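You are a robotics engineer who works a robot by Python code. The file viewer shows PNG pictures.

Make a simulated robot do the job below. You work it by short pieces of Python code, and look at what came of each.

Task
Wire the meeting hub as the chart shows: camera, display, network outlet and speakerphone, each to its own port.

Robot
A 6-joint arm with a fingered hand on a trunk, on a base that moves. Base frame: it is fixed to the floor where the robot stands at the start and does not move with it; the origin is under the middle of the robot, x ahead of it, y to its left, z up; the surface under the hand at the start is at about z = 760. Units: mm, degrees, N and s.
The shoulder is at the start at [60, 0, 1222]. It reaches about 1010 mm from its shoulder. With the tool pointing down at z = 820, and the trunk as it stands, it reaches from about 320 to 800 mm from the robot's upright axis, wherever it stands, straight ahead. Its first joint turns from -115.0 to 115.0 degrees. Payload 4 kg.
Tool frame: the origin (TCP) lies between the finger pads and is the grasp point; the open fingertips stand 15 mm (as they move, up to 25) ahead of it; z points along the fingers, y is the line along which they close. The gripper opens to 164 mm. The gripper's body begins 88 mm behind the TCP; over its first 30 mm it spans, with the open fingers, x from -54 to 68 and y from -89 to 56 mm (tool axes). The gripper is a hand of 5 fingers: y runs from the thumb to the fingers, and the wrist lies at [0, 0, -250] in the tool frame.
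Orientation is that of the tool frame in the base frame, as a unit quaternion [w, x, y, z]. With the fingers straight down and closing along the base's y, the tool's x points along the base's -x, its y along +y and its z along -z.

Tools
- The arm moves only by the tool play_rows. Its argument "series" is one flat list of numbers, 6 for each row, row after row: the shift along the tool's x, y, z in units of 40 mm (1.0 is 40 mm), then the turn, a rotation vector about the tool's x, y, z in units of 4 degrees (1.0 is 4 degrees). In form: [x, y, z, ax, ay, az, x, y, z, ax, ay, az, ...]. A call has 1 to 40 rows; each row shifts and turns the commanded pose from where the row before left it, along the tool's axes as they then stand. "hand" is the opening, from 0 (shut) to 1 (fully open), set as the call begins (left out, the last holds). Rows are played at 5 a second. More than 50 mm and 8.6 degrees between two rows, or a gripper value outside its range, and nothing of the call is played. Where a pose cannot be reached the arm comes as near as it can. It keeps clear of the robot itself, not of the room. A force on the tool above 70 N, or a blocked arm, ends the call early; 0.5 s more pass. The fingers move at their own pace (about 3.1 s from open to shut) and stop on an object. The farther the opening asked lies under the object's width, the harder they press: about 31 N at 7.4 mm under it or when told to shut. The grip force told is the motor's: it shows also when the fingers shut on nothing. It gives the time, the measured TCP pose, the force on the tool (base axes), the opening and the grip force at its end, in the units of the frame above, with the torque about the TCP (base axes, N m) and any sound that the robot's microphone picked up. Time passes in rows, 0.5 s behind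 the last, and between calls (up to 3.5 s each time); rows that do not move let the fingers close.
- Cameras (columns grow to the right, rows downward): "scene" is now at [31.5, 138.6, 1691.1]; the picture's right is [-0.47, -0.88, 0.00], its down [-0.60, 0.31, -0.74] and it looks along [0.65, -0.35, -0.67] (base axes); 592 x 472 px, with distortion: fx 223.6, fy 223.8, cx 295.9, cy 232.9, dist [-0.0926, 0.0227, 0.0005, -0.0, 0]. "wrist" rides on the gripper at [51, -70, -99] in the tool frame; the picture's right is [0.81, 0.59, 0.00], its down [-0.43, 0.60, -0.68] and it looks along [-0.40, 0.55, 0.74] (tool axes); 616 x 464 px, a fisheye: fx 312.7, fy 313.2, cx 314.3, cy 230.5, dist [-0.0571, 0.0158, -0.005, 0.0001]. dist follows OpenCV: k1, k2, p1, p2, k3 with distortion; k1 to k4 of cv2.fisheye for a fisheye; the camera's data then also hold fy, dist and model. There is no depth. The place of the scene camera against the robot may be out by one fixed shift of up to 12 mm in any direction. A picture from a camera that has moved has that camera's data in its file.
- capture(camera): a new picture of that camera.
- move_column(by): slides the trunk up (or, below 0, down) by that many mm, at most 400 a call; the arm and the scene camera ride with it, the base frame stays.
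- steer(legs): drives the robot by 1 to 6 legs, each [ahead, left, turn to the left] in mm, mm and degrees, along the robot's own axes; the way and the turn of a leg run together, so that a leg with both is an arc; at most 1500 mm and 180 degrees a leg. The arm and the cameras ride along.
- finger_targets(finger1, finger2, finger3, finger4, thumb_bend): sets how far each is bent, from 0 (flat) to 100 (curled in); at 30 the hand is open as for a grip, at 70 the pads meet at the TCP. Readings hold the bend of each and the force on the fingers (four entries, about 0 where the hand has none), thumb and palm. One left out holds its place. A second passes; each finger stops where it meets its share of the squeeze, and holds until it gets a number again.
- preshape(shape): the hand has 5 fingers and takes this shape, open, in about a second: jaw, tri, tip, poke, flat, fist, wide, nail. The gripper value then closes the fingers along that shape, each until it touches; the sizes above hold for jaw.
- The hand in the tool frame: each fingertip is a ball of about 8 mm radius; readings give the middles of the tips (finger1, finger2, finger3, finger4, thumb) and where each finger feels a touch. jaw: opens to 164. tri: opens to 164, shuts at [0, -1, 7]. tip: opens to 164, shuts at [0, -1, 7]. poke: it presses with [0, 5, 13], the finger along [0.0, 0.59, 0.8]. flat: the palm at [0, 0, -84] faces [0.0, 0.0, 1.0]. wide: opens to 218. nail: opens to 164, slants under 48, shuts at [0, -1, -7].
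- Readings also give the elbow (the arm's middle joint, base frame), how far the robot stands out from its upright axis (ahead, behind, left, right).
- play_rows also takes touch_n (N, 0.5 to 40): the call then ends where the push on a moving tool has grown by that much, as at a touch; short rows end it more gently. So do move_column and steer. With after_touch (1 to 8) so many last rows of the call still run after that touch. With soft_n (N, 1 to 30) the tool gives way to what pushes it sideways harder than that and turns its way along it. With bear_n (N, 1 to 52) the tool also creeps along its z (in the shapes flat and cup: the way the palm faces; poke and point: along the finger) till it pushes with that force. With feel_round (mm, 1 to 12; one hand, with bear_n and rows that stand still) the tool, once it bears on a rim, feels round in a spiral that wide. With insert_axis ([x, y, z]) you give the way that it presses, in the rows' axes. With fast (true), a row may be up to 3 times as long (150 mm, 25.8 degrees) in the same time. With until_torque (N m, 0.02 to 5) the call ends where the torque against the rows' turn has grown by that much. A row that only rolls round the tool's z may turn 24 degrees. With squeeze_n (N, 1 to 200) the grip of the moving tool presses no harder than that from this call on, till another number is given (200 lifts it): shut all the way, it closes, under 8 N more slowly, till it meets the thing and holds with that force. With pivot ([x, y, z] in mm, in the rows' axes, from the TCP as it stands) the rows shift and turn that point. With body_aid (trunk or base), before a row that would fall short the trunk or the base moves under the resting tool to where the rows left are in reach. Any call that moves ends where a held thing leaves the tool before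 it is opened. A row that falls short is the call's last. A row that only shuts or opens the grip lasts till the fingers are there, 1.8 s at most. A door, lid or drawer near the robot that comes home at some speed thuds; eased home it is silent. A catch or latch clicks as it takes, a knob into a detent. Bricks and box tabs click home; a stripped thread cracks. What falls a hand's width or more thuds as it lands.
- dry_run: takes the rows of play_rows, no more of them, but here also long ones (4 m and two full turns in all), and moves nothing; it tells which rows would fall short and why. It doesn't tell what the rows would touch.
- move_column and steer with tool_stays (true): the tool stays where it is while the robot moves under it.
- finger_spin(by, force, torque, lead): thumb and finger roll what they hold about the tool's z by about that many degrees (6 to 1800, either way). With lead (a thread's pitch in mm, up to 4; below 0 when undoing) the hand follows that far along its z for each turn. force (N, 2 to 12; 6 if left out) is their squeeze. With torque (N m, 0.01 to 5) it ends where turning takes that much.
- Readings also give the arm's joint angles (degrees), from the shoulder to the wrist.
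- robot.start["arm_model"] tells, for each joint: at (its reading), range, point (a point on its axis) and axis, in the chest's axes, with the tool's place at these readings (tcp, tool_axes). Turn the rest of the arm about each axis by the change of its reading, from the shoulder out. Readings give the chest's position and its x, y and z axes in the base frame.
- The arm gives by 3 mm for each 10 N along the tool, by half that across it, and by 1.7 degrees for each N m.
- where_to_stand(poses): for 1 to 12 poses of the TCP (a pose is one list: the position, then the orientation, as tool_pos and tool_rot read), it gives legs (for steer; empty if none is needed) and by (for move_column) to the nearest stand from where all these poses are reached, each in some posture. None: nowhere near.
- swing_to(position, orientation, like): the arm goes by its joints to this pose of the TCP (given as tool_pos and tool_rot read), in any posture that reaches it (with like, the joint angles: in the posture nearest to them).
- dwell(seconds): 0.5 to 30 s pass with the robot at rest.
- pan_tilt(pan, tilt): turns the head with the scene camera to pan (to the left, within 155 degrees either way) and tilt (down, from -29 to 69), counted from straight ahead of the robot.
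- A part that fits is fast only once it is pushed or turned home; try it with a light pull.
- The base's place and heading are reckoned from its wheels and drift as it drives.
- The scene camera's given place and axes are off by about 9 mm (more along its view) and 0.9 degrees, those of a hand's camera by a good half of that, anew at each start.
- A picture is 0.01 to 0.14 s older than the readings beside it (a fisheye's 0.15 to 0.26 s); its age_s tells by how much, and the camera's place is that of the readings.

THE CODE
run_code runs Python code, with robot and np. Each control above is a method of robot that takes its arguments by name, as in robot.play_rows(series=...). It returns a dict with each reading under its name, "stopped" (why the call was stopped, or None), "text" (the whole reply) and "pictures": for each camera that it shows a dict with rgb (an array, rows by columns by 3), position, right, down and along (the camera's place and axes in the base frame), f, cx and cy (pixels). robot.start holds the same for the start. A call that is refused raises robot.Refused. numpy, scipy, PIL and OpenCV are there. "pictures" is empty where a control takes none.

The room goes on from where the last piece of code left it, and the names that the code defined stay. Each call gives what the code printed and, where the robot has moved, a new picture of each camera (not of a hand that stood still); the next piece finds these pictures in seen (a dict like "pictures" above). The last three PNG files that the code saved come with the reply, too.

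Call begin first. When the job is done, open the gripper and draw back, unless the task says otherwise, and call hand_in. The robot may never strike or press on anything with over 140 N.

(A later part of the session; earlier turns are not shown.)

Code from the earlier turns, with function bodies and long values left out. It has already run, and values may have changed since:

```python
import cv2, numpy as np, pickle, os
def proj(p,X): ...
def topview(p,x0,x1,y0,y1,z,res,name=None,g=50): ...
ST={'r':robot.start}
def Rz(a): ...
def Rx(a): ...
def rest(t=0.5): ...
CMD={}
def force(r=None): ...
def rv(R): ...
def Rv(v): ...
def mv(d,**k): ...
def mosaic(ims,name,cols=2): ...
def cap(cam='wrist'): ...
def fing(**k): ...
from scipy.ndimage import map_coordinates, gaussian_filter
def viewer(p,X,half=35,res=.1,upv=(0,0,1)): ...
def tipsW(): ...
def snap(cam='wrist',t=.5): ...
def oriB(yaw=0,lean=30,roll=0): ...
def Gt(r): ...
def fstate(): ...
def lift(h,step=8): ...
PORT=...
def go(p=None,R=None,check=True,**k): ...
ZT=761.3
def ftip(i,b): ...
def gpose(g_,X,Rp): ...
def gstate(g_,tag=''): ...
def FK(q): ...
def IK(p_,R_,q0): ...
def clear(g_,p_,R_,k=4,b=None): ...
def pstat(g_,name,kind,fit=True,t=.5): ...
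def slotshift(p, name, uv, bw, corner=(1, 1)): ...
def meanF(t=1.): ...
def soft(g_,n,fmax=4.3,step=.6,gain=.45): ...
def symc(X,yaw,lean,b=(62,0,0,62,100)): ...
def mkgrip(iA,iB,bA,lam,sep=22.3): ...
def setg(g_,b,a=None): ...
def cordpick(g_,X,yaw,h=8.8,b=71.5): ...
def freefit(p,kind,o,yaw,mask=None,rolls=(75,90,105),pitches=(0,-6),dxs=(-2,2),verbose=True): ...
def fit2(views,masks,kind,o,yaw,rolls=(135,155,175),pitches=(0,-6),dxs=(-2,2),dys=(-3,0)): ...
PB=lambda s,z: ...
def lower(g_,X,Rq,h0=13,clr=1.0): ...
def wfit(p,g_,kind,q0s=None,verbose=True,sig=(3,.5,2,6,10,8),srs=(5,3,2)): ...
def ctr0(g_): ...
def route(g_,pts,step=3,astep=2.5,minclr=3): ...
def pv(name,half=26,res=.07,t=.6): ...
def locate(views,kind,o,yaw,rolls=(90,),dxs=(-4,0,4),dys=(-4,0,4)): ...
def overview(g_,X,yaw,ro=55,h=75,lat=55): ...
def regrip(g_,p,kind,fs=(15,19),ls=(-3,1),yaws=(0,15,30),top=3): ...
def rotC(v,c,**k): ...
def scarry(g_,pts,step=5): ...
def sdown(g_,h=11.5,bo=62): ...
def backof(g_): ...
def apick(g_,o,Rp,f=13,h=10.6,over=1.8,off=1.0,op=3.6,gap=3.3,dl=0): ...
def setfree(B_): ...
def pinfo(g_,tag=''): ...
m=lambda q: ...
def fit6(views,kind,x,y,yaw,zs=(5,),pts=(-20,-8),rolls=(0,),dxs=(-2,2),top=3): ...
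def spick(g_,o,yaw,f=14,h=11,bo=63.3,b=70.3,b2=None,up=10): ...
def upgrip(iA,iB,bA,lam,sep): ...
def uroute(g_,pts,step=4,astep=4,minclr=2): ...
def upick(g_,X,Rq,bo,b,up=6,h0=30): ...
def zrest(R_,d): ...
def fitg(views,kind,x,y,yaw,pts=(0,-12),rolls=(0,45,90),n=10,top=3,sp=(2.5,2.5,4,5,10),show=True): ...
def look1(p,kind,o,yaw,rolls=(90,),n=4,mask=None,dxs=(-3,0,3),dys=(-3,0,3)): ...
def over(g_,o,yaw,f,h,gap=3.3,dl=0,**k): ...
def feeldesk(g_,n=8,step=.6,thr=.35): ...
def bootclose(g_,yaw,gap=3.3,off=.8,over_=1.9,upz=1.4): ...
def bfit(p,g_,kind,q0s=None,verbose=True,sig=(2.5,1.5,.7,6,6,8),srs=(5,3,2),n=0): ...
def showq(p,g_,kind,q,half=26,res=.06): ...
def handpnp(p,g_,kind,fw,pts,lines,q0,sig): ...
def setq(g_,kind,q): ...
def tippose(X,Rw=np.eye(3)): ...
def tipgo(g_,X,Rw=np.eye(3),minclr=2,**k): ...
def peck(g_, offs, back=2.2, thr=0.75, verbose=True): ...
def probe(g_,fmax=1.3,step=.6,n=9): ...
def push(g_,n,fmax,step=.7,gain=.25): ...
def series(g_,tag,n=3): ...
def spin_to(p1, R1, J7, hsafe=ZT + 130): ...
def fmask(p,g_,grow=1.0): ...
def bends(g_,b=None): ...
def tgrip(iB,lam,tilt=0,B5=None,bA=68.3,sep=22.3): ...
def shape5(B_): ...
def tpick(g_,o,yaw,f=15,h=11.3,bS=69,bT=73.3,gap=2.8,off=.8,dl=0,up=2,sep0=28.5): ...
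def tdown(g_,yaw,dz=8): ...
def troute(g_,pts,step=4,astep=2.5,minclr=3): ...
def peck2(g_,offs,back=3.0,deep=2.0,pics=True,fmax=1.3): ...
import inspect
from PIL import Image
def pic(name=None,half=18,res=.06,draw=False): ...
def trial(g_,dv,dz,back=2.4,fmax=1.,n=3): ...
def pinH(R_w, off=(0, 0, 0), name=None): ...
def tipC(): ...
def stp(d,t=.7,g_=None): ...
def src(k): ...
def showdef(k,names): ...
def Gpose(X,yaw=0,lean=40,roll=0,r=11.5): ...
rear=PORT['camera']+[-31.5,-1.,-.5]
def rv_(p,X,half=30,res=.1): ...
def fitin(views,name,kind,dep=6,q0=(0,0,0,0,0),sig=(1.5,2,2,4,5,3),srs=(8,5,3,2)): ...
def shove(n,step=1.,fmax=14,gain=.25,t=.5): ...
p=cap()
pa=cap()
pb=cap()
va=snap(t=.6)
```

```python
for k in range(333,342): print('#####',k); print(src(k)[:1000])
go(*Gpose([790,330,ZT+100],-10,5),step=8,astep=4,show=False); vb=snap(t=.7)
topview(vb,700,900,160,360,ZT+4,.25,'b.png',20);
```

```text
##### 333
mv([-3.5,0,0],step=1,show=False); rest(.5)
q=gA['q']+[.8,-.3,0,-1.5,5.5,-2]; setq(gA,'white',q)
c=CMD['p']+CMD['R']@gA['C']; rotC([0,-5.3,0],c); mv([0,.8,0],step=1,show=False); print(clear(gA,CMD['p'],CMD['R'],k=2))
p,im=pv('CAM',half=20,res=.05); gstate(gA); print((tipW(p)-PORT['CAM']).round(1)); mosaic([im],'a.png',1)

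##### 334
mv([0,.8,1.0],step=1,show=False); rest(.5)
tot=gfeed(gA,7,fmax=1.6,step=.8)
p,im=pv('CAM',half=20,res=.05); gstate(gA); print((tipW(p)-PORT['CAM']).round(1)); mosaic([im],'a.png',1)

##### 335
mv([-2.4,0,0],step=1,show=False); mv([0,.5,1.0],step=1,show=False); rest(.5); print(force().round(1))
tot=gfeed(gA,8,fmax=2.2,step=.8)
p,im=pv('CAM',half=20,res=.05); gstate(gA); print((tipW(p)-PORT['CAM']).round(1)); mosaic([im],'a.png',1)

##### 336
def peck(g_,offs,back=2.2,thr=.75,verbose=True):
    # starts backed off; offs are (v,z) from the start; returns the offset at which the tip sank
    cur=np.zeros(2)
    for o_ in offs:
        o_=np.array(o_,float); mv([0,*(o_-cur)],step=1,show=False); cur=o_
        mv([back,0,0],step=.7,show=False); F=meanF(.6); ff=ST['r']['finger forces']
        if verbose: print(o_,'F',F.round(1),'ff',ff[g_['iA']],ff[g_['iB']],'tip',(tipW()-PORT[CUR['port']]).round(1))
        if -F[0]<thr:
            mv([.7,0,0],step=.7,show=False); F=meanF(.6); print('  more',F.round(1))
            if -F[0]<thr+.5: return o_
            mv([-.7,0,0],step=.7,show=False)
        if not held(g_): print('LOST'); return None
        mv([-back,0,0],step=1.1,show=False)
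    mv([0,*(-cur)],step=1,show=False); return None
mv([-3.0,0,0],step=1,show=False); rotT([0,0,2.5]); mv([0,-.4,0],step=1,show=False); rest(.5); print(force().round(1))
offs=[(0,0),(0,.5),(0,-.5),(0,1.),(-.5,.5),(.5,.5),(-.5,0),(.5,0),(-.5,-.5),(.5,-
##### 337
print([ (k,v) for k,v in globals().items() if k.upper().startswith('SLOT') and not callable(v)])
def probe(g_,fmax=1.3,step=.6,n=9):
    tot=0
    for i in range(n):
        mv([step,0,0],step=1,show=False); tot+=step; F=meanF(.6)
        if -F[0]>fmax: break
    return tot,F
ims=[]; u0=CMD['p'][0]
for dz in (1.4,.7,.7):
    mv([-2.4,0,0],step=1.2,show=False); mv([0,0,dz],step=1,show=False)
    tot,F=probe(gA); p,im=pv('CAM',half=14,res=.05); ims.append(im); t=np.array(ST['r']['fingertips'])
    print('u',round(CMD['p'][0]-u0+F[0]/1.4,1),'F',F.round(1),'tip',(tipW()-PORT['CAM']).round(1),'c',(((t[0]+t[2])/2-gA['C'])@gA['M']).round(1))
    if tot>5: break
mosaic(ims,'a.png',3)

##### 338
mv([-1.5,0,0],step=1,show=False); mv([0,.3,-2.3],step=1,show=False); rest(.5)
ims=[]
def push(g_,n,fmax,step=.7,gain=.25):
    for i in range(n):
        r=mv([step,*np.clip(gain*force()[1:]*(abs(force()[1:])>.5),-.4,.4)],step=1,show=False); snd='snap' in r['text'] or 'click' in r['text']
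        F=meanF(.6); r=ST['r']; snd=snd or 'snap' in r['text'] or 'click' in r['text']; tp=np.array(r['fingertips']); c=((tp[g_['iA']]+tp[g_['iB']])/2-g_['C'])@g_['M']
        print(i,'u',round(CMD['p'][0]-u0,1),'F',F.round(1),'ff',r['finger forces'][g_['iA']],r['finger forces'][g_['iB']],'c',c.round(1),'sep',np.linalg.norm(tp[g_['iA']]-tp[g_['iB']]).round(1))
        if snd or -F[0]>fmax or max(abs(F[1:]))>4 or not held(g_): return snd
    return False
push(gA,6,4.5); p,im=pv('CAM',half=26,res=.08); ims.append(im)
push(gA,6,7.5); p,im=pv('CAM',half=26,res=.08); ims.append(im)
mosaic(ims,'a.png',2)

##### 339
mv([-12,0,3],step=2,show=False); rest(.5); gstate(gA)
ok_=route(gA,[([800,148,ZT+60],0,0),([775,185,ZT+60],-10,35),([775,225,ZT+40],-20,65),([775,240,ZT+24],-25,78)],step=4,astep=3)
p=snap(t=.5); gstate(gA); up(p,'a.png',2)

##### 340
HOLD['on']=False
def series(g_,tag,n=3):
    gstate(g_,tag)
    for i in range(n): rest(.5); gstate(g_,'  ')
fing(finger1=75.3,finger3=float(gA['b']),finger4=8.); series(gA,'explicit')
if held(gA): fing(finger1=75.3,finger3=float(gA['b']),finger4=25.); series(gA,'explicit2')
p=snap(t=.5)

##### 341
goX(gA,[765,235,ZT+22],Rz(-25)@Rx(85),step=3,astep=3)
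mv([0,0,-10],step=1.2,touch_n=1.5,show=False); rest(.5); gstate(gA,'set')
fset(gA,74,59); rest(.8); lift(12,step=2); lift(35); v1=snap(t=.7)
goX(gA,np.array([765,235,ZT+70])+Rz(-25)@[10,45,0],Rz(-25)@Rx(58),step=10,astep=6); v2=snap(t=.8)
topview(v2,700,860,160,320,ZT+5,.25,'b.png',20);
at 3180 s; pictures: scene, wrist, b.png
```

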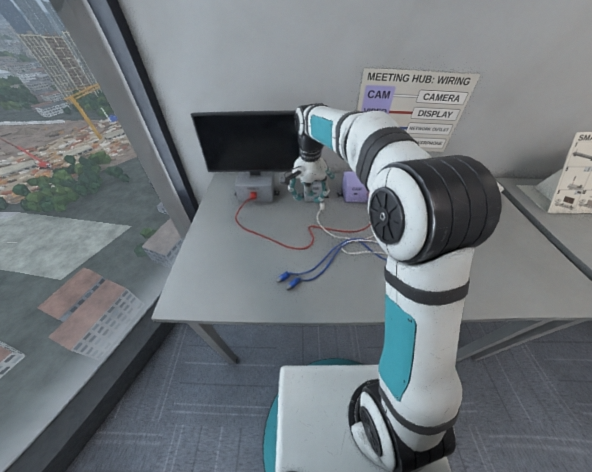

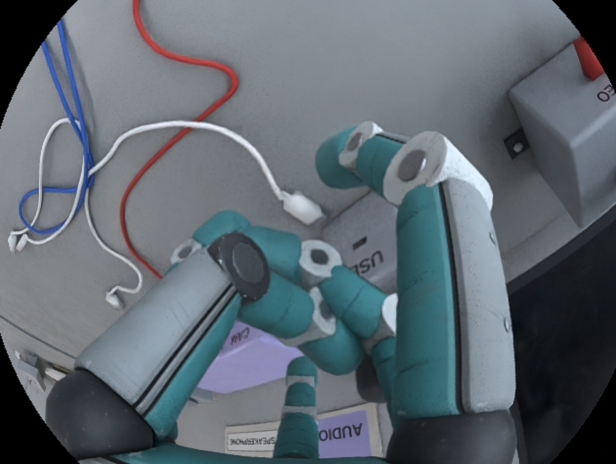

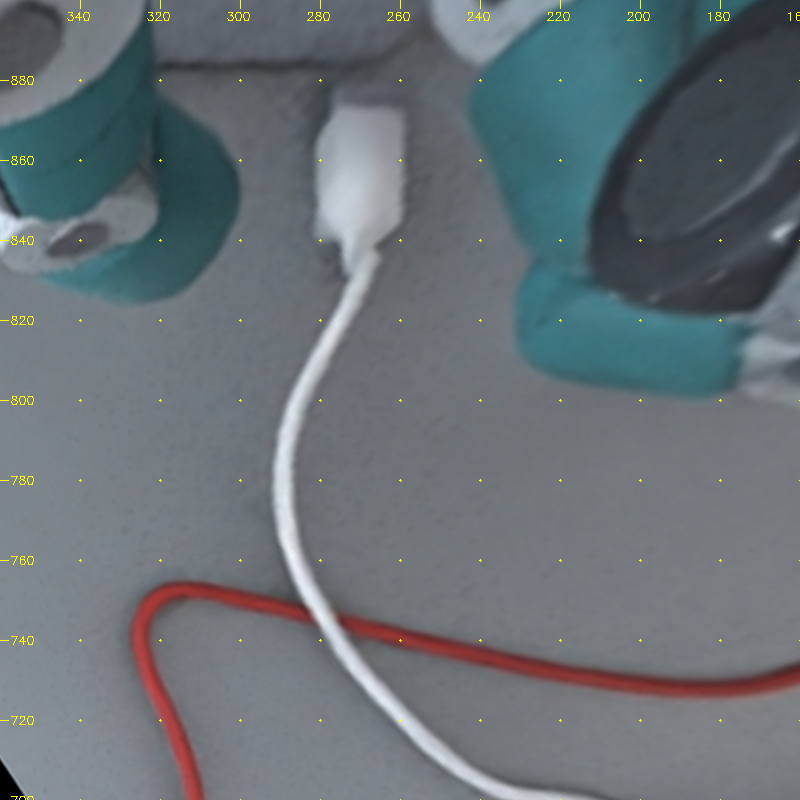

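```python
o,Rp=fitg([va,vb],'white',872,271,-2,pts=(0,),rolls=(0,),n=4)
def wgrip(iB,lam,B5,sep=27.6,bA=68.5):
    g_=upgrip(4,iB,bA,lam,sep); g_['B5']=B5; return g_
for iB,B5 in ((2,[0,89,68,100,68.5]),(2,[20,89,68,100,68.5]),(2,[89,0,68,100,68.5]),(1,[100,68,89,0,68.5])):
  for lam in (30,38,45):
    g_=wgrip(iB,lam,B5); print(iB,B5,lam,'side',g_['side'],'bB',round(g_['bB'],1),'pick',clear(g_,*gpose(g_,[760,270,ZT+8.5],np.eye(3)),k=1), [x for x in [np.round(g_['M'][2],2)]])
    print('     ',[(nm,)+clear(g_,*gpose(g_,PORT[nm]+[-16,0,0],np.eye(3)),k=1)[0] for nm in ('camera','CAM','NET','AUDIO','speaker','lan')])
print([ (b,ftip(4,b).round(1).tolist()) for b in (60,62,64,66,68,70,72)])
```

```text
1492 50 [868.1 270.7  -2.5  -2.5   1.3   1.3]
1478 50 [868.3 270.8  -2.3  -2.8  -1.2   1.3]
1376 47 [868.2 270.8  -2.4  -3.1  -1.7   1.3]
2 [0, 89, 68, 100, 68.5] 30 side -1 bB 65.4 pick [(0.5, 'desk', 'f5.tip')] [array([ 0.5 ,  0.  , -0.87])]
      [('camera', -20.5, 'screen', 'f1.2'), ('CAM', 6.4, 'hub', 'f3.tip'), ('NET', 6.7, 'hub', 'f3.tip'), ('AUDIO', 6.9, 'hub', 'f3.tip'), ('speaker', 4.2, 'spk', 'f2.1'), ('lan', 6.9, 'lan', 'f3.tip')]
2 [0, 89, 68, 100, 68.5] 38 side -1 bB 65.4 pick [(0.5, 'desk', 'f5.tip')] [array([ 0.62,  0.  , -0.79])]
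      [('camera', -22.6, 'screen', 'f1.2'), ('CAM', 6.5, 'hub', 'f3.tip'), ('NET', 6.8, 'hub', 'f3.tip'), ('AUDIO', 7.0, 'hub', 'f3.tip'), ('speaker', 6.5, 'spk', 'f3.tip'), ('lan', 7.0, 'lan', 'f3.tip')]
2 [0, 89, 68, 100, 68.5] 45 side -1 bB 65.4 pick [(0.5, 'desk', 'f5.tip')] [array([ 0.71,  0.  , -0.71])]
      [('camera', -21.4, 'screen', 'f1.tip'), ('CAM', 6.6, 'hub', 'f3.tip'), ('NET', 6.9, 'hub', 'f3.tip'), ('AUDIO', 7.1, 'hub', 'f3.tip'), ('speaker', 6.6, 'spk', 'f3.tip'), ('lan', 7.1, 'lan', 'f3.tip')]
2 [20, 89, 68, 100, 68.5] 30 side -1 bB 65.4 pick [(0.5, 'desk', 'f5.tip')] [array([ 0.5 ,  0.  , -0.87])]
      [('camera', -20.1, 'screen', 'f1.2'), ('CAM', 6.4, 'hub', 'f3.tip'), ('NET', 1.1, 'hub', 'f1.tip'), ('AUDIO', 1.1, 'hub', 'f1.tip'), ('speaker', 4.2, 'spk', 'f2.1'), ('lan', 6.9, 'lan', 'f3.tip')]
2 [20, 89, 68, 100, 68.5] 38 side -1 bB 65.4 pick [(0.5, 'desk', 'f5.tip')] [array([ 0.62,  0.  , -0.79])]
      [('camera', -21.0, 'screen', 'f1.2'), ('CAM', 6.5, 'hub', 'f3.tip'), ('NET', 6.8, 'hub', 'f3.tip'), ('AUDIO', 7.0, 'hub', 'f3.tip'), ('speaker', 6.5, 'spk', 'f3.tip'), ('lan', 7.0, 'lan', 'f3.tip')]
2 [20, 89, 68, 100, 68.5] 45 side -1 bB 65.4 pick [(0.5, 'desk', 'f5.tip')] [array([ 0.71,  0.  , -0.71])]
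      [('camera', -18.5, 'screen', 'f1.2'), ('CAM', 6.6, 'hub', 'f3.tip'), ('NET', 6.9, 'hub', 'f3.tip'), ('AUDIO', 7.1, 'hub', 'f3.tip'), ('speaker', 6.6, 'spk', 'f3.tip'), ('lan', 7.1, 'lan', 'f3.tip')]
2 [89, 0, 68, 100, 68.5] 30 side -1 bB 65.4 pick [(0.5, 'desk', 'f5.tip')] [array([ 0.5 ,  0.  , -0.87])]
      [('camera', -6.8, 'camhead', 'f2.1'), ('CAM', 6.4, 'hub', 'f3.tip'), ('NET', 6.7, 'hub', 'f3.tip'), ('AUDIO', 6.9, 'hub', 'f3.tip'), ('speaker', 5.6, 'spk', 'f1.1'), ('lan', 6.9, 'lan', 'f3.tip')]
2 [89, 0, 68, 100, 68.5] 38 side -1 bB 65.4 pick [(0.5, 'desk', 'f5.tip')] [array([ 0.62,  0.  , -0.79])]
      [('camera', -2.8, 'camhead', 'f2.1'), ('CAM', 6.5, 'hub', 'f3.tip'), ('NET', 6.8, 'hub', 'f3.tip'), ('AUDIO', 7.0, 'hub', 'f3.tip'), ('speaker', 6.5, 'spk', 'f3.tip'), ('lan', 7.0, 'lan', 'f3.tip')]
2 [89, 0, 68, 100, 68.5] 45 side -1 bB 65.4 pick [(0.5, 'desk', 'f5.tip')] [array([ 0.71,  0.  , -0.71])]
      [('camera', 1.4, 'camhead', 'f2.1'), ('CAM', 6.6, 'hub', 'f3.tip'), ('NET', 6.9, 'hub', 'f3.tip'), ('AUDIO', 7.1, 'hub', 'f3.tip'), ('speaker', 6.6, 'spk', 'f3.tip'), ('lan', 7.1, 'lan', 'f3.tip')]
1 [100, 68, 89, 0, 68.5] 30 side 1 bB 65.4 pick [(0.5, 'desk', 'f5.tip')] [array([ 0.5 , -0.  , -0.87])]
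      [('camera', 6.4, 'cambase', 'f2.tip'), ('CAM', 6.4, 'hub', 'f2.tip'), ('NET', 6.7, 'hub', 'f2.tip'), ('AUDIO', 6.9, 'hub', 'f2.tip'), ('speaker', 4.2, 'spk', 'f3.1'), ('lan', 6.9, 'lan', 'f2.tip')]
1 [100, 68, 89, 0, 68.5] 38 side 1 bB 65.4 pick [(0.5, 'desk', 'f5.tip')] [array([ 0.62, -0.  , -0.79])]
      [('camera', 6.5, 'cambase', 'f2.tip'), ('CAM', 6.5, 'hub', 'f2.tip'), ('NET', 6.8, 'hub', 'f2.tip'), ('AUDIO', 7.0, 'hub', 'f2.tip'), ('speaker', 6.5, 'spk', 'f2.tip'), ('lan', 7.0, 'lan', 'f2.tip')]
1 [100, 68, 89, 0, 68.5] 45 side 1 bB 65.4 pick [(0.5, 'desk', 'f5.tip')] [array([ 0.71, -0.  , -0.71])]
      [('camera', 6.6, 'cambase', 'f2.tip'), ('CAM', 6.6, 'hub', 'f2.tip'), ('NET', 6.9, 'hub', 'f2.tip'), ('AUDIO', 7.1, 'hub', 'f2.tip'), ('speaker', 6.6, 'spk', 'f2.tip'), ('lan', 7.1, 'lan', 'f2.tip')]
[(60, [0.0, -28.8, 7.0]), (62, [0.0, -24.7, 7.0]), (64, [0.0, -20.6, 7.0]), (66, [0.0, -16.5, 7.0]), (68, [0.0, -12.4, 7.0]), (70, [0.0, -8.3, 7.0]), (72, [0.0, -4.9, 4.3])]
at 3180 s; pictures: a.png
```

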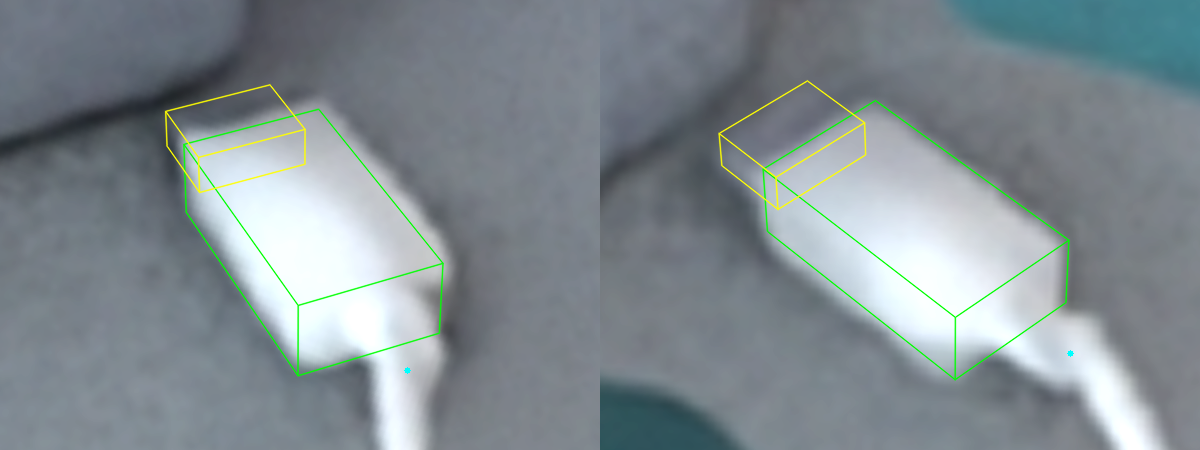

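```python
def cordv(p,u,z,v0,w=14,col='white'):
    vs=np.arange(v0-w,v0+w,.1); uv=proj(p,np.c_[np.full_like(vs,u),vs,np.full_like(vs,z)]); G=gaussian_filter(p['rgb'].astype(float).min(2),.5)
    pr=map_coordinates(G,[uv[:,1],uv[:,0]],order=1); b=np.median(pr); m=np.clip(pr-b-(pr.max()-b)*.45,0,None); return (vs*m).sum()/m.sum()
print(va['position']-[0,0,ZT],vb['position']-[0,0,ZT])
for u,v0 in ((828,272),(820,276),(810,282),(800,286),(790,289),(780,290),(770,289),(760,286)):
    hs=np.arange(0,20,.5); d=np.array([cordv(va,u,ZT+h,v0)-cordv(vb,u,ZT+h,v0) for h in hs]); i=abs(d).argmin(); print(u,'h',hs[i],'v',cordv(vb,u,ZT+hs[i],v0).round(1),'d',d[[0,10,20,30]].round(1))
gC=upgrip(0,3,69,0,21); print(gC['M'].round(2),gC['C'],gC['side'])
for lean in (0,8):
  for ro,h in ((0,8),(-30,12),(-50,22),(-65,32),(-75,40)):
    R=Rx(ro)@oriB(-25,lean); X=np.array([790,285,ZT+h]); print(lean,ro,h,clear(None,X-R@Gt(9),R,k=2,b=[70,89,0,70,100]))
```

```text
[702.34 349.75 154.91] [734.4  392.71 191.14]
828 h 12.5 v 275.5 d [ 5.6  3.9  2.1 -1.3]
820 h 17.0 v 280.4 d [5.5 3.9 2.5 0.8]
810 h 16.5 v 285.4 d [4.6 3.1 1.9 0.5]
800 h 13.5 v 289.7 d [ 2.6  2.1  1.  -0.4]
790 h 9.0 v 291.1 d [ 1.4  0.8 -0.2 -1. ]
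780 h 5.0 v 289.9 d [ 0.5  0.  -0.6 -1.6]
770 h 0.0 v 286.2 d [-0.1 -0.5 -1.1 -1.7]
760 h 0.0 v 284.0 d [-1.  -1.2 -1.5 -1.8]
[[-0.02  1.    0.  ]
 [ 1.    0.02  0.  ]
 [ 0.    0.   -1.  ]] [-0.68 -3.42  7.  ] -1
0 0 8 [(0.0, 'desk', 'f1.tip'), (26.8, 'hub', 'f3.tip')]
0 -30 12 [(0.5, 'desk', 'f1.tip'), (30.9, 'cambase', 'f2.0')]
0 -50 22 [(7.9, 'desk', 'f1.2'), (37.6, 'cambase', 'f2.0')]
0 -65 32 [(-13.7, 'desk', 'cam'), (39.8, 'camhead', 'f3.tip')]
0 -75 40 [(-28.7, 'desk', 'cam'), (39.8, 'camhead', 'f3.tip')]
8 0 8 [(0.0, 'desk', 'f1.tip'), (30.2, 'hub', 'f3.tip')]
8 -30 12 [(0.5, 'desk', 'f1.tip'), (44.6, 'cambase', 'f2.0')]
8 -50 22 [(0.2, 'desk', 'cam'), (45.4, 'camhead', 'f3.2')]
8 -65 32 [(-24.0, 'desk', 'cam'), (42.9, 'camhead', 'f3.tip')]
8 -75 40 [(-37.7, 'desk', 'cam'), (42.9, 'camhead', 'f3.tip')]
at 3180 s; pictures: none, as the robot has not moved
```

```python
def cpose(X,yaw,ro,lean=0,r=9):
    R=Rz(yaw)@Rx(ro)@oriB(0,lean); return np.array(X,float)-R@Gt(r),R
BC=[56,89,0,56,100]; fing(finger1=56,finger4=56)
vs=[]
for X,yw_,ro in (([835,300,ZT+62],-15,-42),([812,270,ZT+55],-25,28)):
    P=cpose(X,yw_,ro); c=clear(None,*P,k=2,b=BC); print(c); assert c[0][0]>6
    go(*P,step=6,astep=4,touch_n=3,show=False); vs.append(snap(t=.7)); print((vs[-1]['position']-[0,0,ZT]).round(0))
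mosaic([v['rgb'] for v in vs],'a.png',2)
```

```text
[(-27.2, 'screen', 'wrist'), (-18.3, 'camhead', 'f3.1')]
Traceback (most recent call last):
  File "code397", line 6, in <module>
    P=cpose(X,yw_,ro); c=clear(None,*P,k=2,b=BC); print(c); assert c[0][0]>6
                                                                   ^^^^^^^^^
AssertionError
at 3181 s; pictures: scene, wrist
```

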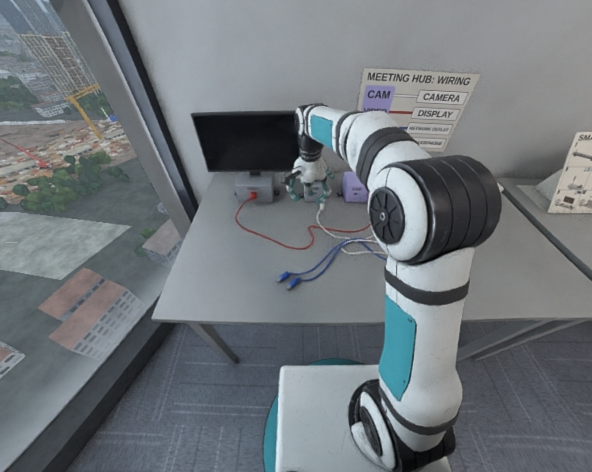

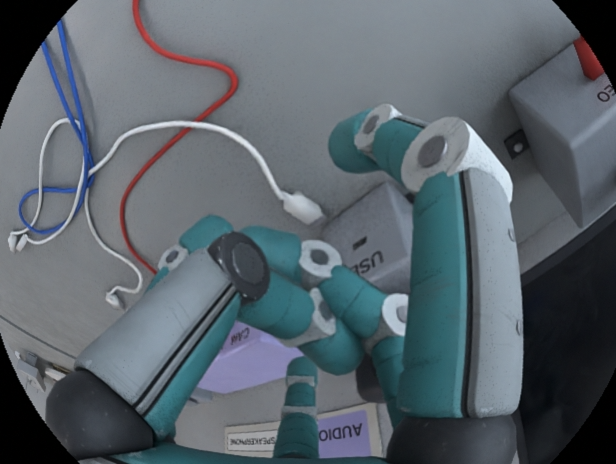

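```python
vs=[]
for X,yw_,ro in (([790,300,ZT+62],5,-42),([800,270,ZT+55],-20,28)):
    P=cpose(X,yw_,ro); c=clear(None,*P,k=2,b=BC); print(c); assert c[0][0]>6
    go(*P,step=6,astep=4,touch_n=3,show=False); vs.append(snap(t=.7)); print((vs[-1]['position']-[0,0,ZT]).round(0))
mosaic([v['rgb'] for v in vs],'a.png',2)
```

```text
[(-1.5, 'camhead', 'f3.tip'), (15.1, 'neck', 'f3.2')]
Traceback (most recent call last):
  File "code398", line 3, in <module>
    P=cpose(X,yw_,ro); c=clear(None,*P,k=2,b=BC); print(c); assert c[0][0]>6
                                                                   ^^^^^^^^^
AssertionError
at 3181 s; pictures: none, as the robot has not moved
```

```python
def pathclear(P1,b,n=8):
    p0,R0=CMD['p'],CMD['R']; d=rv(P1[1]@R0.T)
    return min(clear(None,p0+(P1[0]-p0)*f,Rv(d*f)@R0,k=1,b=b)[0] for f in np.linspace(0,1,n+1)[1:])
def sgo(P,b,minc=5,**k):
    c=pathclear(P,b); print('clr',c); assert c[0]>minc,c
    k.setdefault('step',6); k.setdefault('astep',4); k.setdefault('show',False); return go(*P,**k)
vs=[]
for X,yw_,ro in (([765,290,ZT+62],0,-42),([785,265,ZT+55],-20,28)):
    sgo(cpose(X,yw_,ro),BC,touch_n=3); vs.append(snap(t=.7)); print((vs[-1]['position']-[0,0,ZT]).round(0))
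mosaic([v['rgb'] for v in vs],'a.png',2)
```

```text
clr (22.0, 'camhead', 'f3.tip')
Traceback (most recent call last):
  File "code399", line 9, in <module>
    sgo(cpose(X,yw_,ro),BC,touch_n=3); vs.append(snap(t=.7)); print((vs[-1]['position']-[0,0,ZT]).round(0))
    ~~~^^^^^^^^^^^^^^^^^^^^^^^^^^^^^^
  File "code399", line 6, in sgo
    k.setdefault('step',6); k.setdefault('astep',4); k.setdefault('show',False); return go(*P,**k)
                                                                                        ~~^^^^^^^^
  File "code77", line 5, in go
    if check and (np.linalg.norm(p_-CMD['p'])>25 or np.linalg.norm(rv(R_@CMD['R'].T))>8): ok(dry(p_,R_))
                                                                                          ~~^^^^^^^^^^^^
  File "code64", line 3, in ok
    if 'every row' not in t: raise RuntimeError(t)
                             ^^^^^^^^^^^^^^^^^^^^^
RuntimeError: would fall short: row 4, 5 (row 4: joint 5 at its end (1 is at the shoulder); short by 5.0 mm and 6.0 degrees; the last pose is in reach with the trunk moved by 100.0 mm; with body_aid the robot looks for a place from which the rows are in reach)
at 3181 s; pictures: scene, wrist
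```

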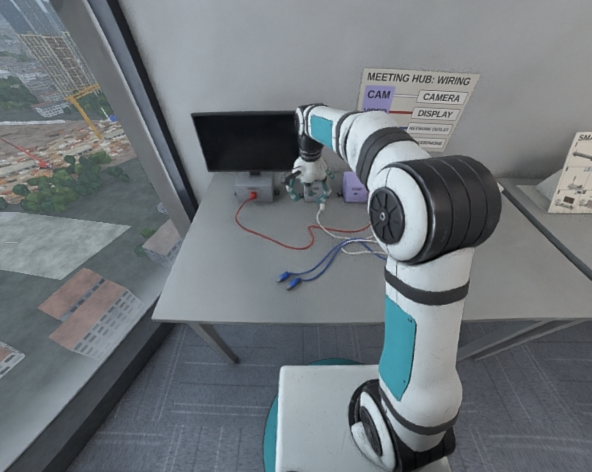

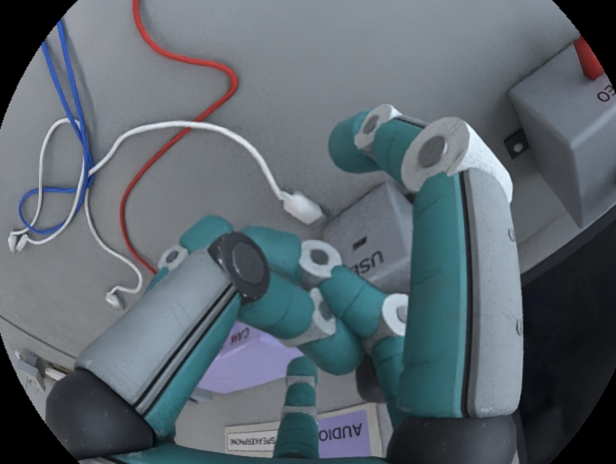

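```python
am=robot.start['arm_model']; print(str(am)[:900])
def Jof(P,q=None):
    q=np.array(ST['r']['joint angles']) if q is None else q; p0,R0=FK(q); d=rv(P[1]@R0.T)
    for f in np.linspace(0,1,9)[1:]: q=IK(p0+(P[0]-p0)*f,Rv(d*f)@R0,q)
    return q.round(0)
for yw_ in (0,15,30):
  for lean in (0,10):
    for ro,h in ((-50,24),(-60,40)):
        P=cpose([770,290,ZT+h],yw_,ro,lean); print(yw_,lean,ro,Jof(P),clear(None,*P,k=1,b=[70,89,0,70,100]))
print(Jof(cpose([812,284,ZT+14],-25,30)))
```

```text
{'at': [17.62, 10.86, 0.0, 120.78, 0.0, 48.36, -107.63], 'range': [[-112.0, 112.0], [-18.0, 155.0], [0.0, 0.0], [2.0, 147.0], [-164.0, 164.0], [-81.0, 81.0], [-172.0, 172.0]], 'point': [[58.9, -0.5, -99.6], [58.8, -0.5, 0.4], [77.7, -6.6, 104.3], [158.2, -32.3, 339.6], [275.1, -69.4, 282.9], [471.1, -131.5, 100.4], [471.2, -131.5, 30.4]], 'axis': [[0.001, 0.0004, -1.0], [0.3027, 0.9531, 0.0007], [0.0, 0.0, 0.0], [0.3027, 0.9531, 0.0007], [0.713, -0.226, -0.6638], [0.3028, 0.9531, 0.0007], [0.0011, 0.0004, -1.0]], 'slides': [False, False, False, False, False, False, False], 'tcp': [471.4, -131.4, -149.6], 'tool_axes': [[-1.0, -0.0001, -0.0011], [-0.0001, 1.0, 0.0004], [0.0011, 0.0004, -1.0]]}
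0 0 -50 [-28.  40.   0.  78. -43.  91.  39.] [(9.7, 'desk', 'f1.2')]
0 0 -60 [-30.  44.   0.  75. -49.  98.  40.] [(20.9, 'desk', 'f1.1')]
0 10 -50 [-30.  34.   0.  88. -49.  81.  44.] [(9.1, 'desk', 'f1.2')]
0 10 -60 [-32.  38.   0.  86. -55.  89.  44.] [(19.8, 'desk', 'f1.1')]
15 0 -50 [-30.  33.   0.  90. -49.  79.  34.] [(6.3, 'cambase', 'f3.tip')]
15 0 -60 [-32.  36.   0.  89. -56.  86.  38.] [(20.1, 'camhead', 'f3.tip')]
15 10 -50 [-31.  27.   0. 100. -56.  69.  40.] [(9.1, 'desk', 'f1.2')]
15 10 -60 [-33.  30.   0.  99. -63.  77.  43.] [(19.8, 'desk', 'f1.1')]
30 0 -50 [-31.  26.   0. 101. -56.  67.  30.] [(8.3, 'cambase', 'f3.tip')]
30 0 -60 [-33.  28.   0. 102. -64.  74.  37.] [(20.9, 'desk', 'f1.1')]
30 10 -50 [-30.  20.   0. 111. -64.  57.  37.] [(9.1, 'desk', 'f1.2')]
30 10 -60 [-33.  22.   0. 111. -72.  65.  43.] [(19.8, 'desk', 'f1.1')]
[ 2. 24.  0. 96. 36. 53.  2.]
at 3181 s; pictures: none, as the robot has not moved
```

```python
vs=[]
for X,yw_,ro,ln in (([765,285,ZT+58],12,-42,8),([785,265,ZT+55],-20,28,0)):
    sgo(cpose(X,yw_,ro,ln),BC,touch_n=3); vs.append(snap(t=.7)); print((vs[-1]['position']-[0,0,ZT]).round(0))
mosaic([v['rgb'] for v in vs],'a.png',2)
for u,v0 in ((828,274),(820,279),(810,284),(800,288),(790,290),(780,290)):
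    hs=np.arange(0,22,.5)
    try:
        d=np.array([cordv(vs[0],u,ZT+h,v0)-cordv(vs[1],u,ZT+h,v0) for h in hs]); i=abs(d).argmin(); print(u,'h',hs[i],'v',cordv(vs[1],u,ZT+hs[i],v0).round(1),'d',d[[0,10,20,30,40]].round(1),'vb',cordv(vb,u,ZT+hs[i],v0).round(1))
    except Exception as e: print(e)
```

```text
clr (17.7, 'camhead', 'f3.tip')
[675. 367.  88.]
clr (17.1, 'hub', 'f3.tip')
[729. 287. 167.]
828 h 10.0 v 278.5 d [-8.6 -5.4 -0.2  8.8  9.7] vb 273.9
820 h 12.0 v 281.8 d [-9.6 -6.3 -2.9  2.7  8.6] vb 278.2
810 h 16.0 v 285.7 d [ 8.5 -6.9 -3.8 -0.8  4.9] vb 285.2
800 h 17.0 v 289.8 d [ 9.  10.1 -3.3 -1.   1.9] vb 291.1
790 h 12.0 v 292.9 d [-13.8  -7.4   7.    5.    2.8] vb 292.5
780 h 12.5 v 293.2 d [-7.8 -7.5 -3.8  3.7  1.3] vb 294.1
at 3190 s; pictures: scene, wrist, a.png
```

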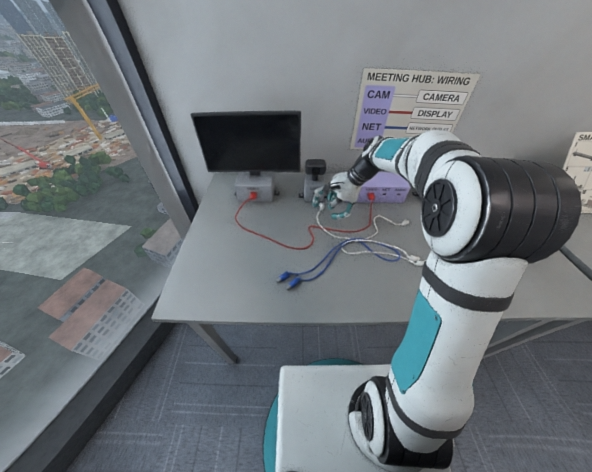

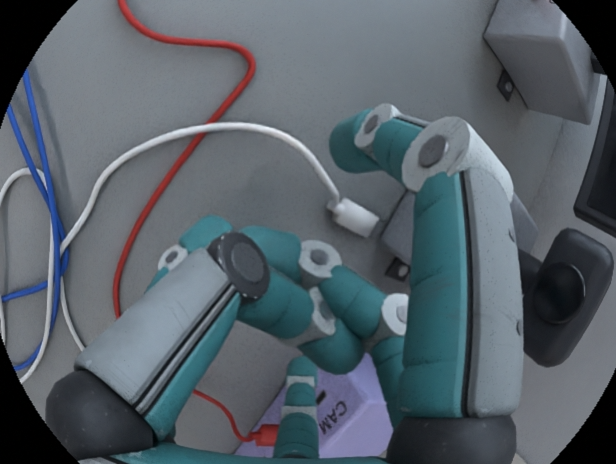

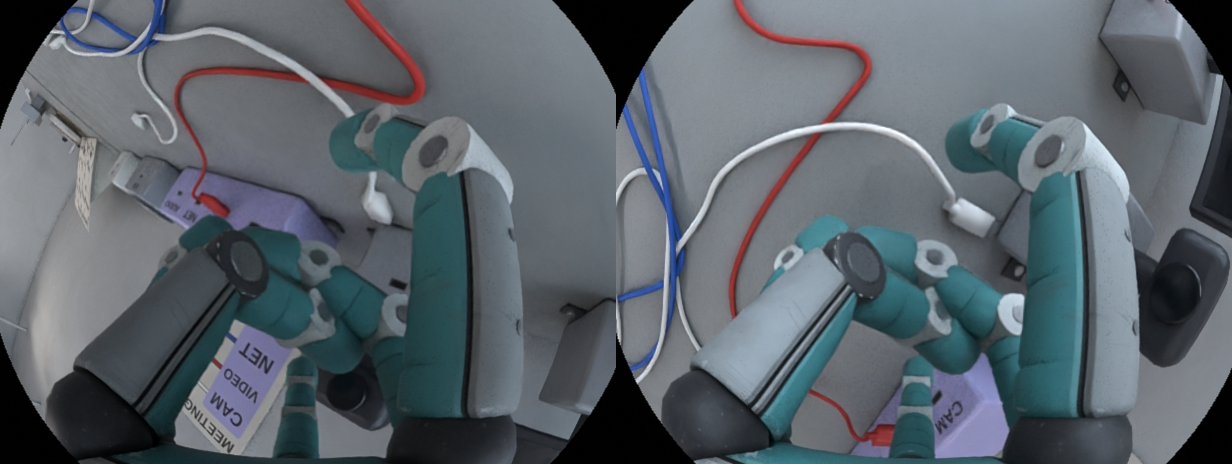

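```python
Xc=np.array([812,284.7,ZT+16.5]); g14=dict(iA=0,iB=3)
fing(finger1=63,finger4=63)
sgo(cpose(Xc+Rz(-24)@Rx(28)@[0,0,22],-24,28,10),[63,89,0,63,100],minc=3,touch_n=3)
hs=[]
for d_ in (12,6):
    P=cpose(Xc+Rz(-24)@Rx(28)@[0,0,d_],-24,28,10); go(*P,step=3,show=False); rest(.5); hs.append(tipsW()[[0,3]].mean(0)-(Xc+Rz(-24)@Rx(28)@[0,0,d_]))
print('err',np.round(hs,1))
fing(finger1=65.5,finger4=65.5)
P=cpose(Xc-np.mean(hs,0)*.6*np.array([0,1,1]),-24,28,10); go(*P,step=2,touch_n=3,show=False); pa=snap(t=.5); gstate(g14,'down')
fing(finger1=71,finger4=71); rest(.6); gstate(g14,'shut'); pb=cap()
mv([-2,0,8],step=2,show=False); pc=snap(t=.6); gstate(g14,'lift')
mosaic([viewer(p,Xc+[15,-5,0],45,.15)[0] for p in (pa,pb,pc)],'a.png',3)
```

```text
clr (13.7, 'hub', 'f3.tip')
err [[-3.2  1.1 -2.9]
 [-2.7  1.8 -0.3]]
down A [18.2 -6.3  6.6] B [-17.3  -7.    7.1] sep 35.5 n [ 1.    0.02 -0.01] ff [0.1, 0.0, 0.0, 0.0, 0.0] h [27. 10.] F [0.3 0.1 0.1] touch None None
shut A [ 9.1 -3.5  6.7] B [-7.5 -3.8  7.3] sep 16.6 n [ 1.    0.02 -0.04] ff [0.0, 0.0, 0.0, 0.0, 0.1] h [23.2 14.9] F [ 0.  -0.1  0.2] touch None None
lift A [ 9.1 -3.5  6.7] B [-7.5 -3.8  7.3] sep 16.6 n [ 1.    0.02 -0.04] ff [0.1, 0.1, 0.1, 0.0, 0.0] h [30.1 21.8] F [ 0.1  0.1 -0.2] touch None None
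at 3202 s; pictures: scene, wrist, a.png
```

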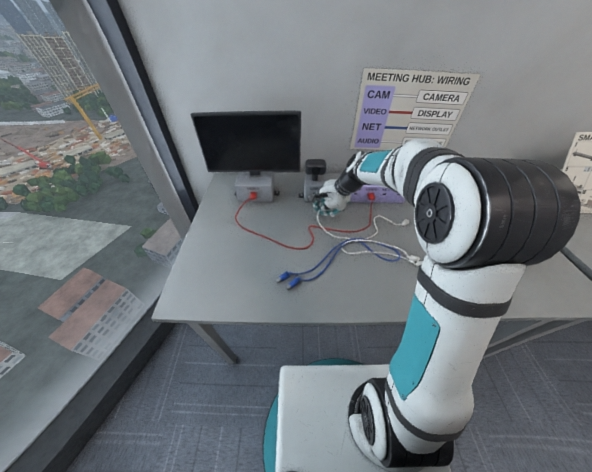

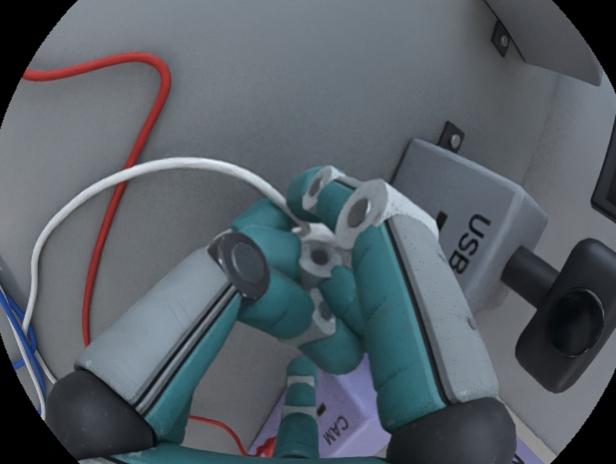

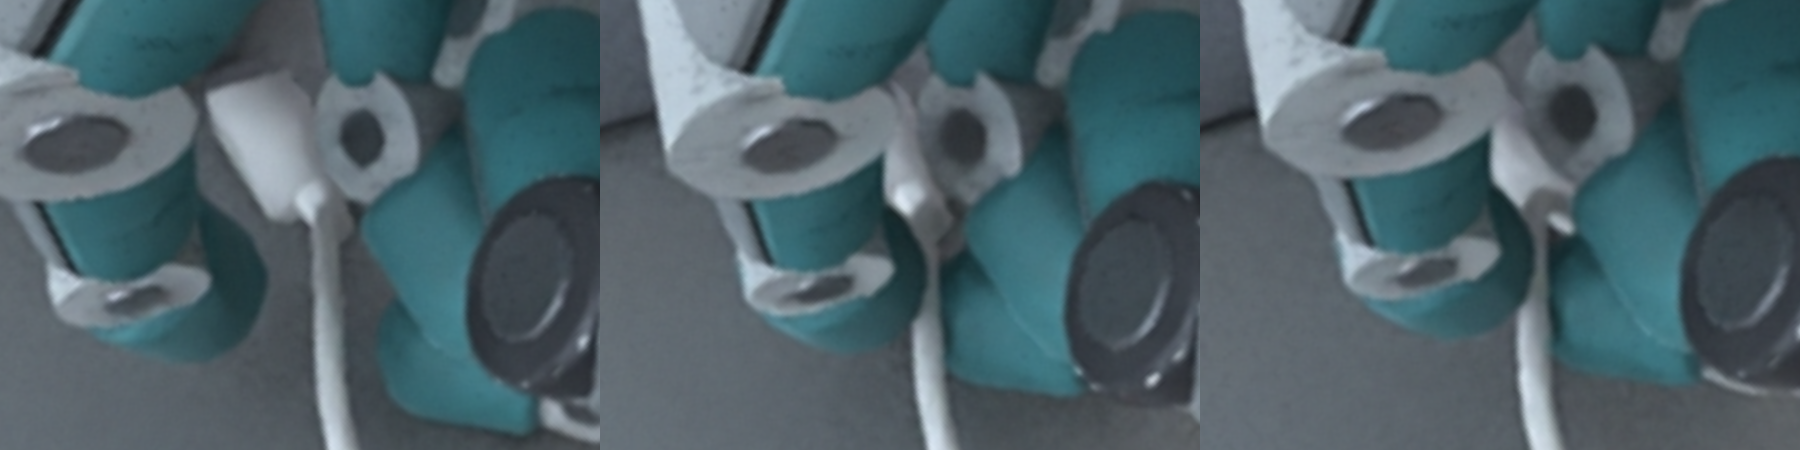

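```python
B70=[70,89,0,70,100]; ims=[]
for X,yw_,ro in (([795,288,ZT+28],-15,5),([775,292,ZT+28],0,-25),([765,292,ZT+28],10,-50)):
    sgo(cpose(X,yw_,ro,10),B70,minc=3,step=3,astep=3); p=snap(t=.6); gstate(g14); ims.append(viewer(p,np.array(X)+[30,-10,-12],50,.167)[0])
mosaic(ims,'a.png',3)
```

```text
clr (11.8, 'hub', 'f3.tip')
 A [ 9.1 -3.5  6.7] B [-8.7 -2.6  7.2] sep 17.8 n [ 1.   -0.05 -0.03] ff [0.0, 0.0, 0.1, 0.0, 0.1] h [28.4 26.4] F [-0.1  0.1 -0.3] touch None None
clr (16.7, 'desk', 'f1.tip')
 A [ 9.1 -3.5  6.7] B [-8.7 -2.6  7.2] sep 17.8 n [ 1.   -0.05 -0.03] ff [0.1, 0.0, 0.0, 0.0, 0.0] h [25.1 32.4] F [-0.2  0.3 -0. ] touch None None
clr (13.1, 'desk', 'f1.2')
 A [ 9.1 -3.5  6.7] B [-8.7 -2.6  7.2] sep 17.8 n [ 1.   -0.05 -0.03] ff [0.0, 0.1, 0.0, 0.0, 0.0] h [21.3 34.8] F [-0.1  0.3  0.2] touch None None
at 3211 s; pictures: scene, wrist, a.png
```

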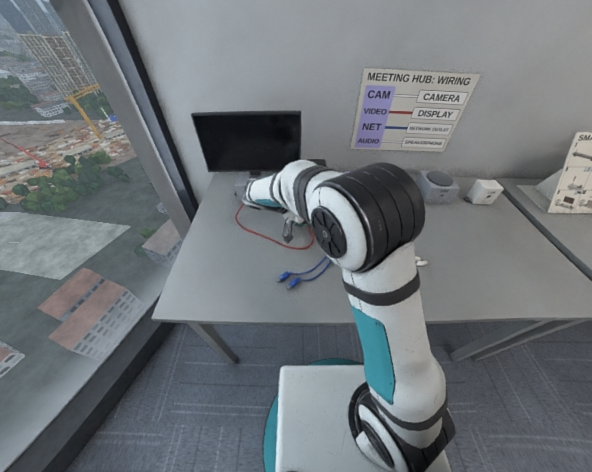

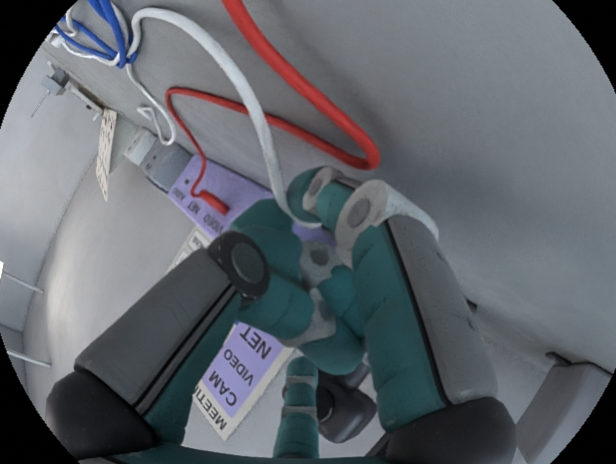

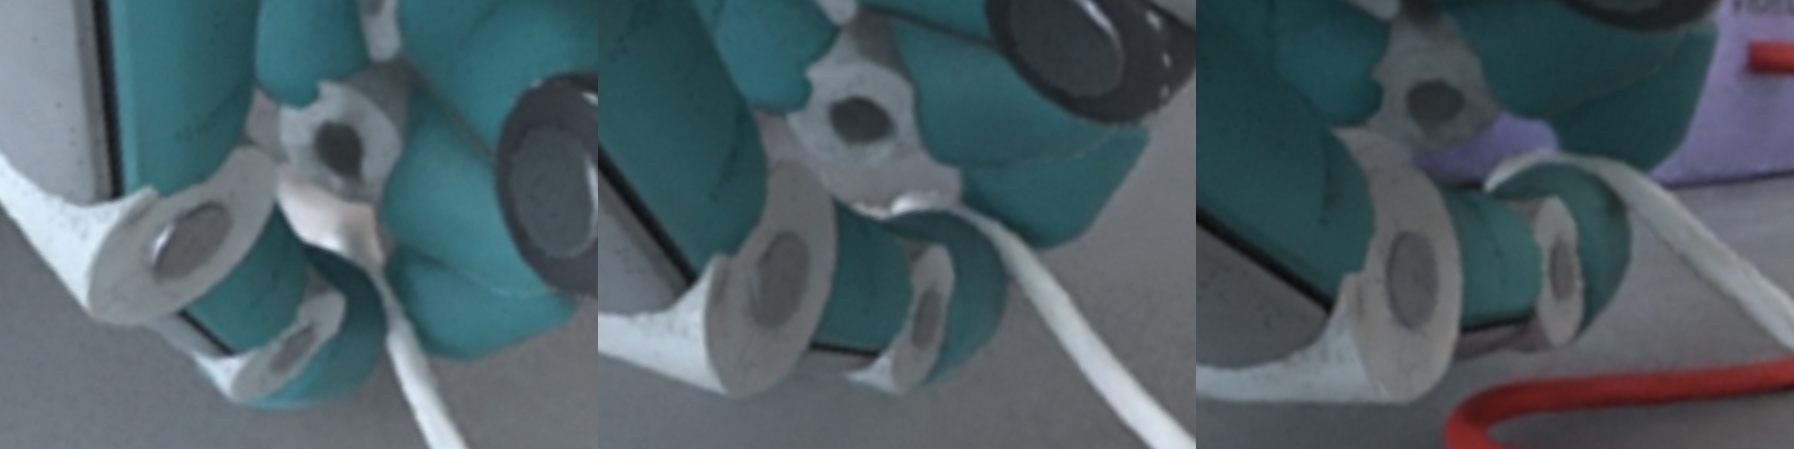

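```python
sgo(cpose([760,290,ZT+19],10,-40,10),B70,minc=2,step=2,astep=3,touch_n=3); p0=snap(t=.5)
sgo(cpose([758,290,ZT+13],10,-15,10),B70,minc=1,step=2,astep=3,touch_n=3); p1=snap(t=.5); gstate(g14)
fing(finger1=64,finger4=64); rest(.5); lift(12,step=2); lift(25,step=5); v1=snap(t=.7)
sgo(cpose([775,270,ZT+60],0,25,5),[64,89,0,64,100]); v2=snap(t=.7)
mosaic([p0['rgb'],p1['rgb'],v1['rgb']],'a.png',3); topview(v2,700,860,210,370,ZT+5,.25,'b.png',20);
```

```text
clr (6.0, 'desk', 'f1.tip')
clr (3.0, 'desk', 'f1.tip')
 A [ 9.1 -3.5  6.7] B [-8.7 -2.6  7.2] sep 17.8 n [ 1.   -0.05 -0.03] ff [0.0, 0.1, 0.1, 0.1, 0.1] h [11.2 15.5] F [ 0.1 -0.4  0.1] touch None None
clr (18.2, 'hub', 'f3.2')
at 3224 s; pictures: scene, wrist, a.png, b.png
```

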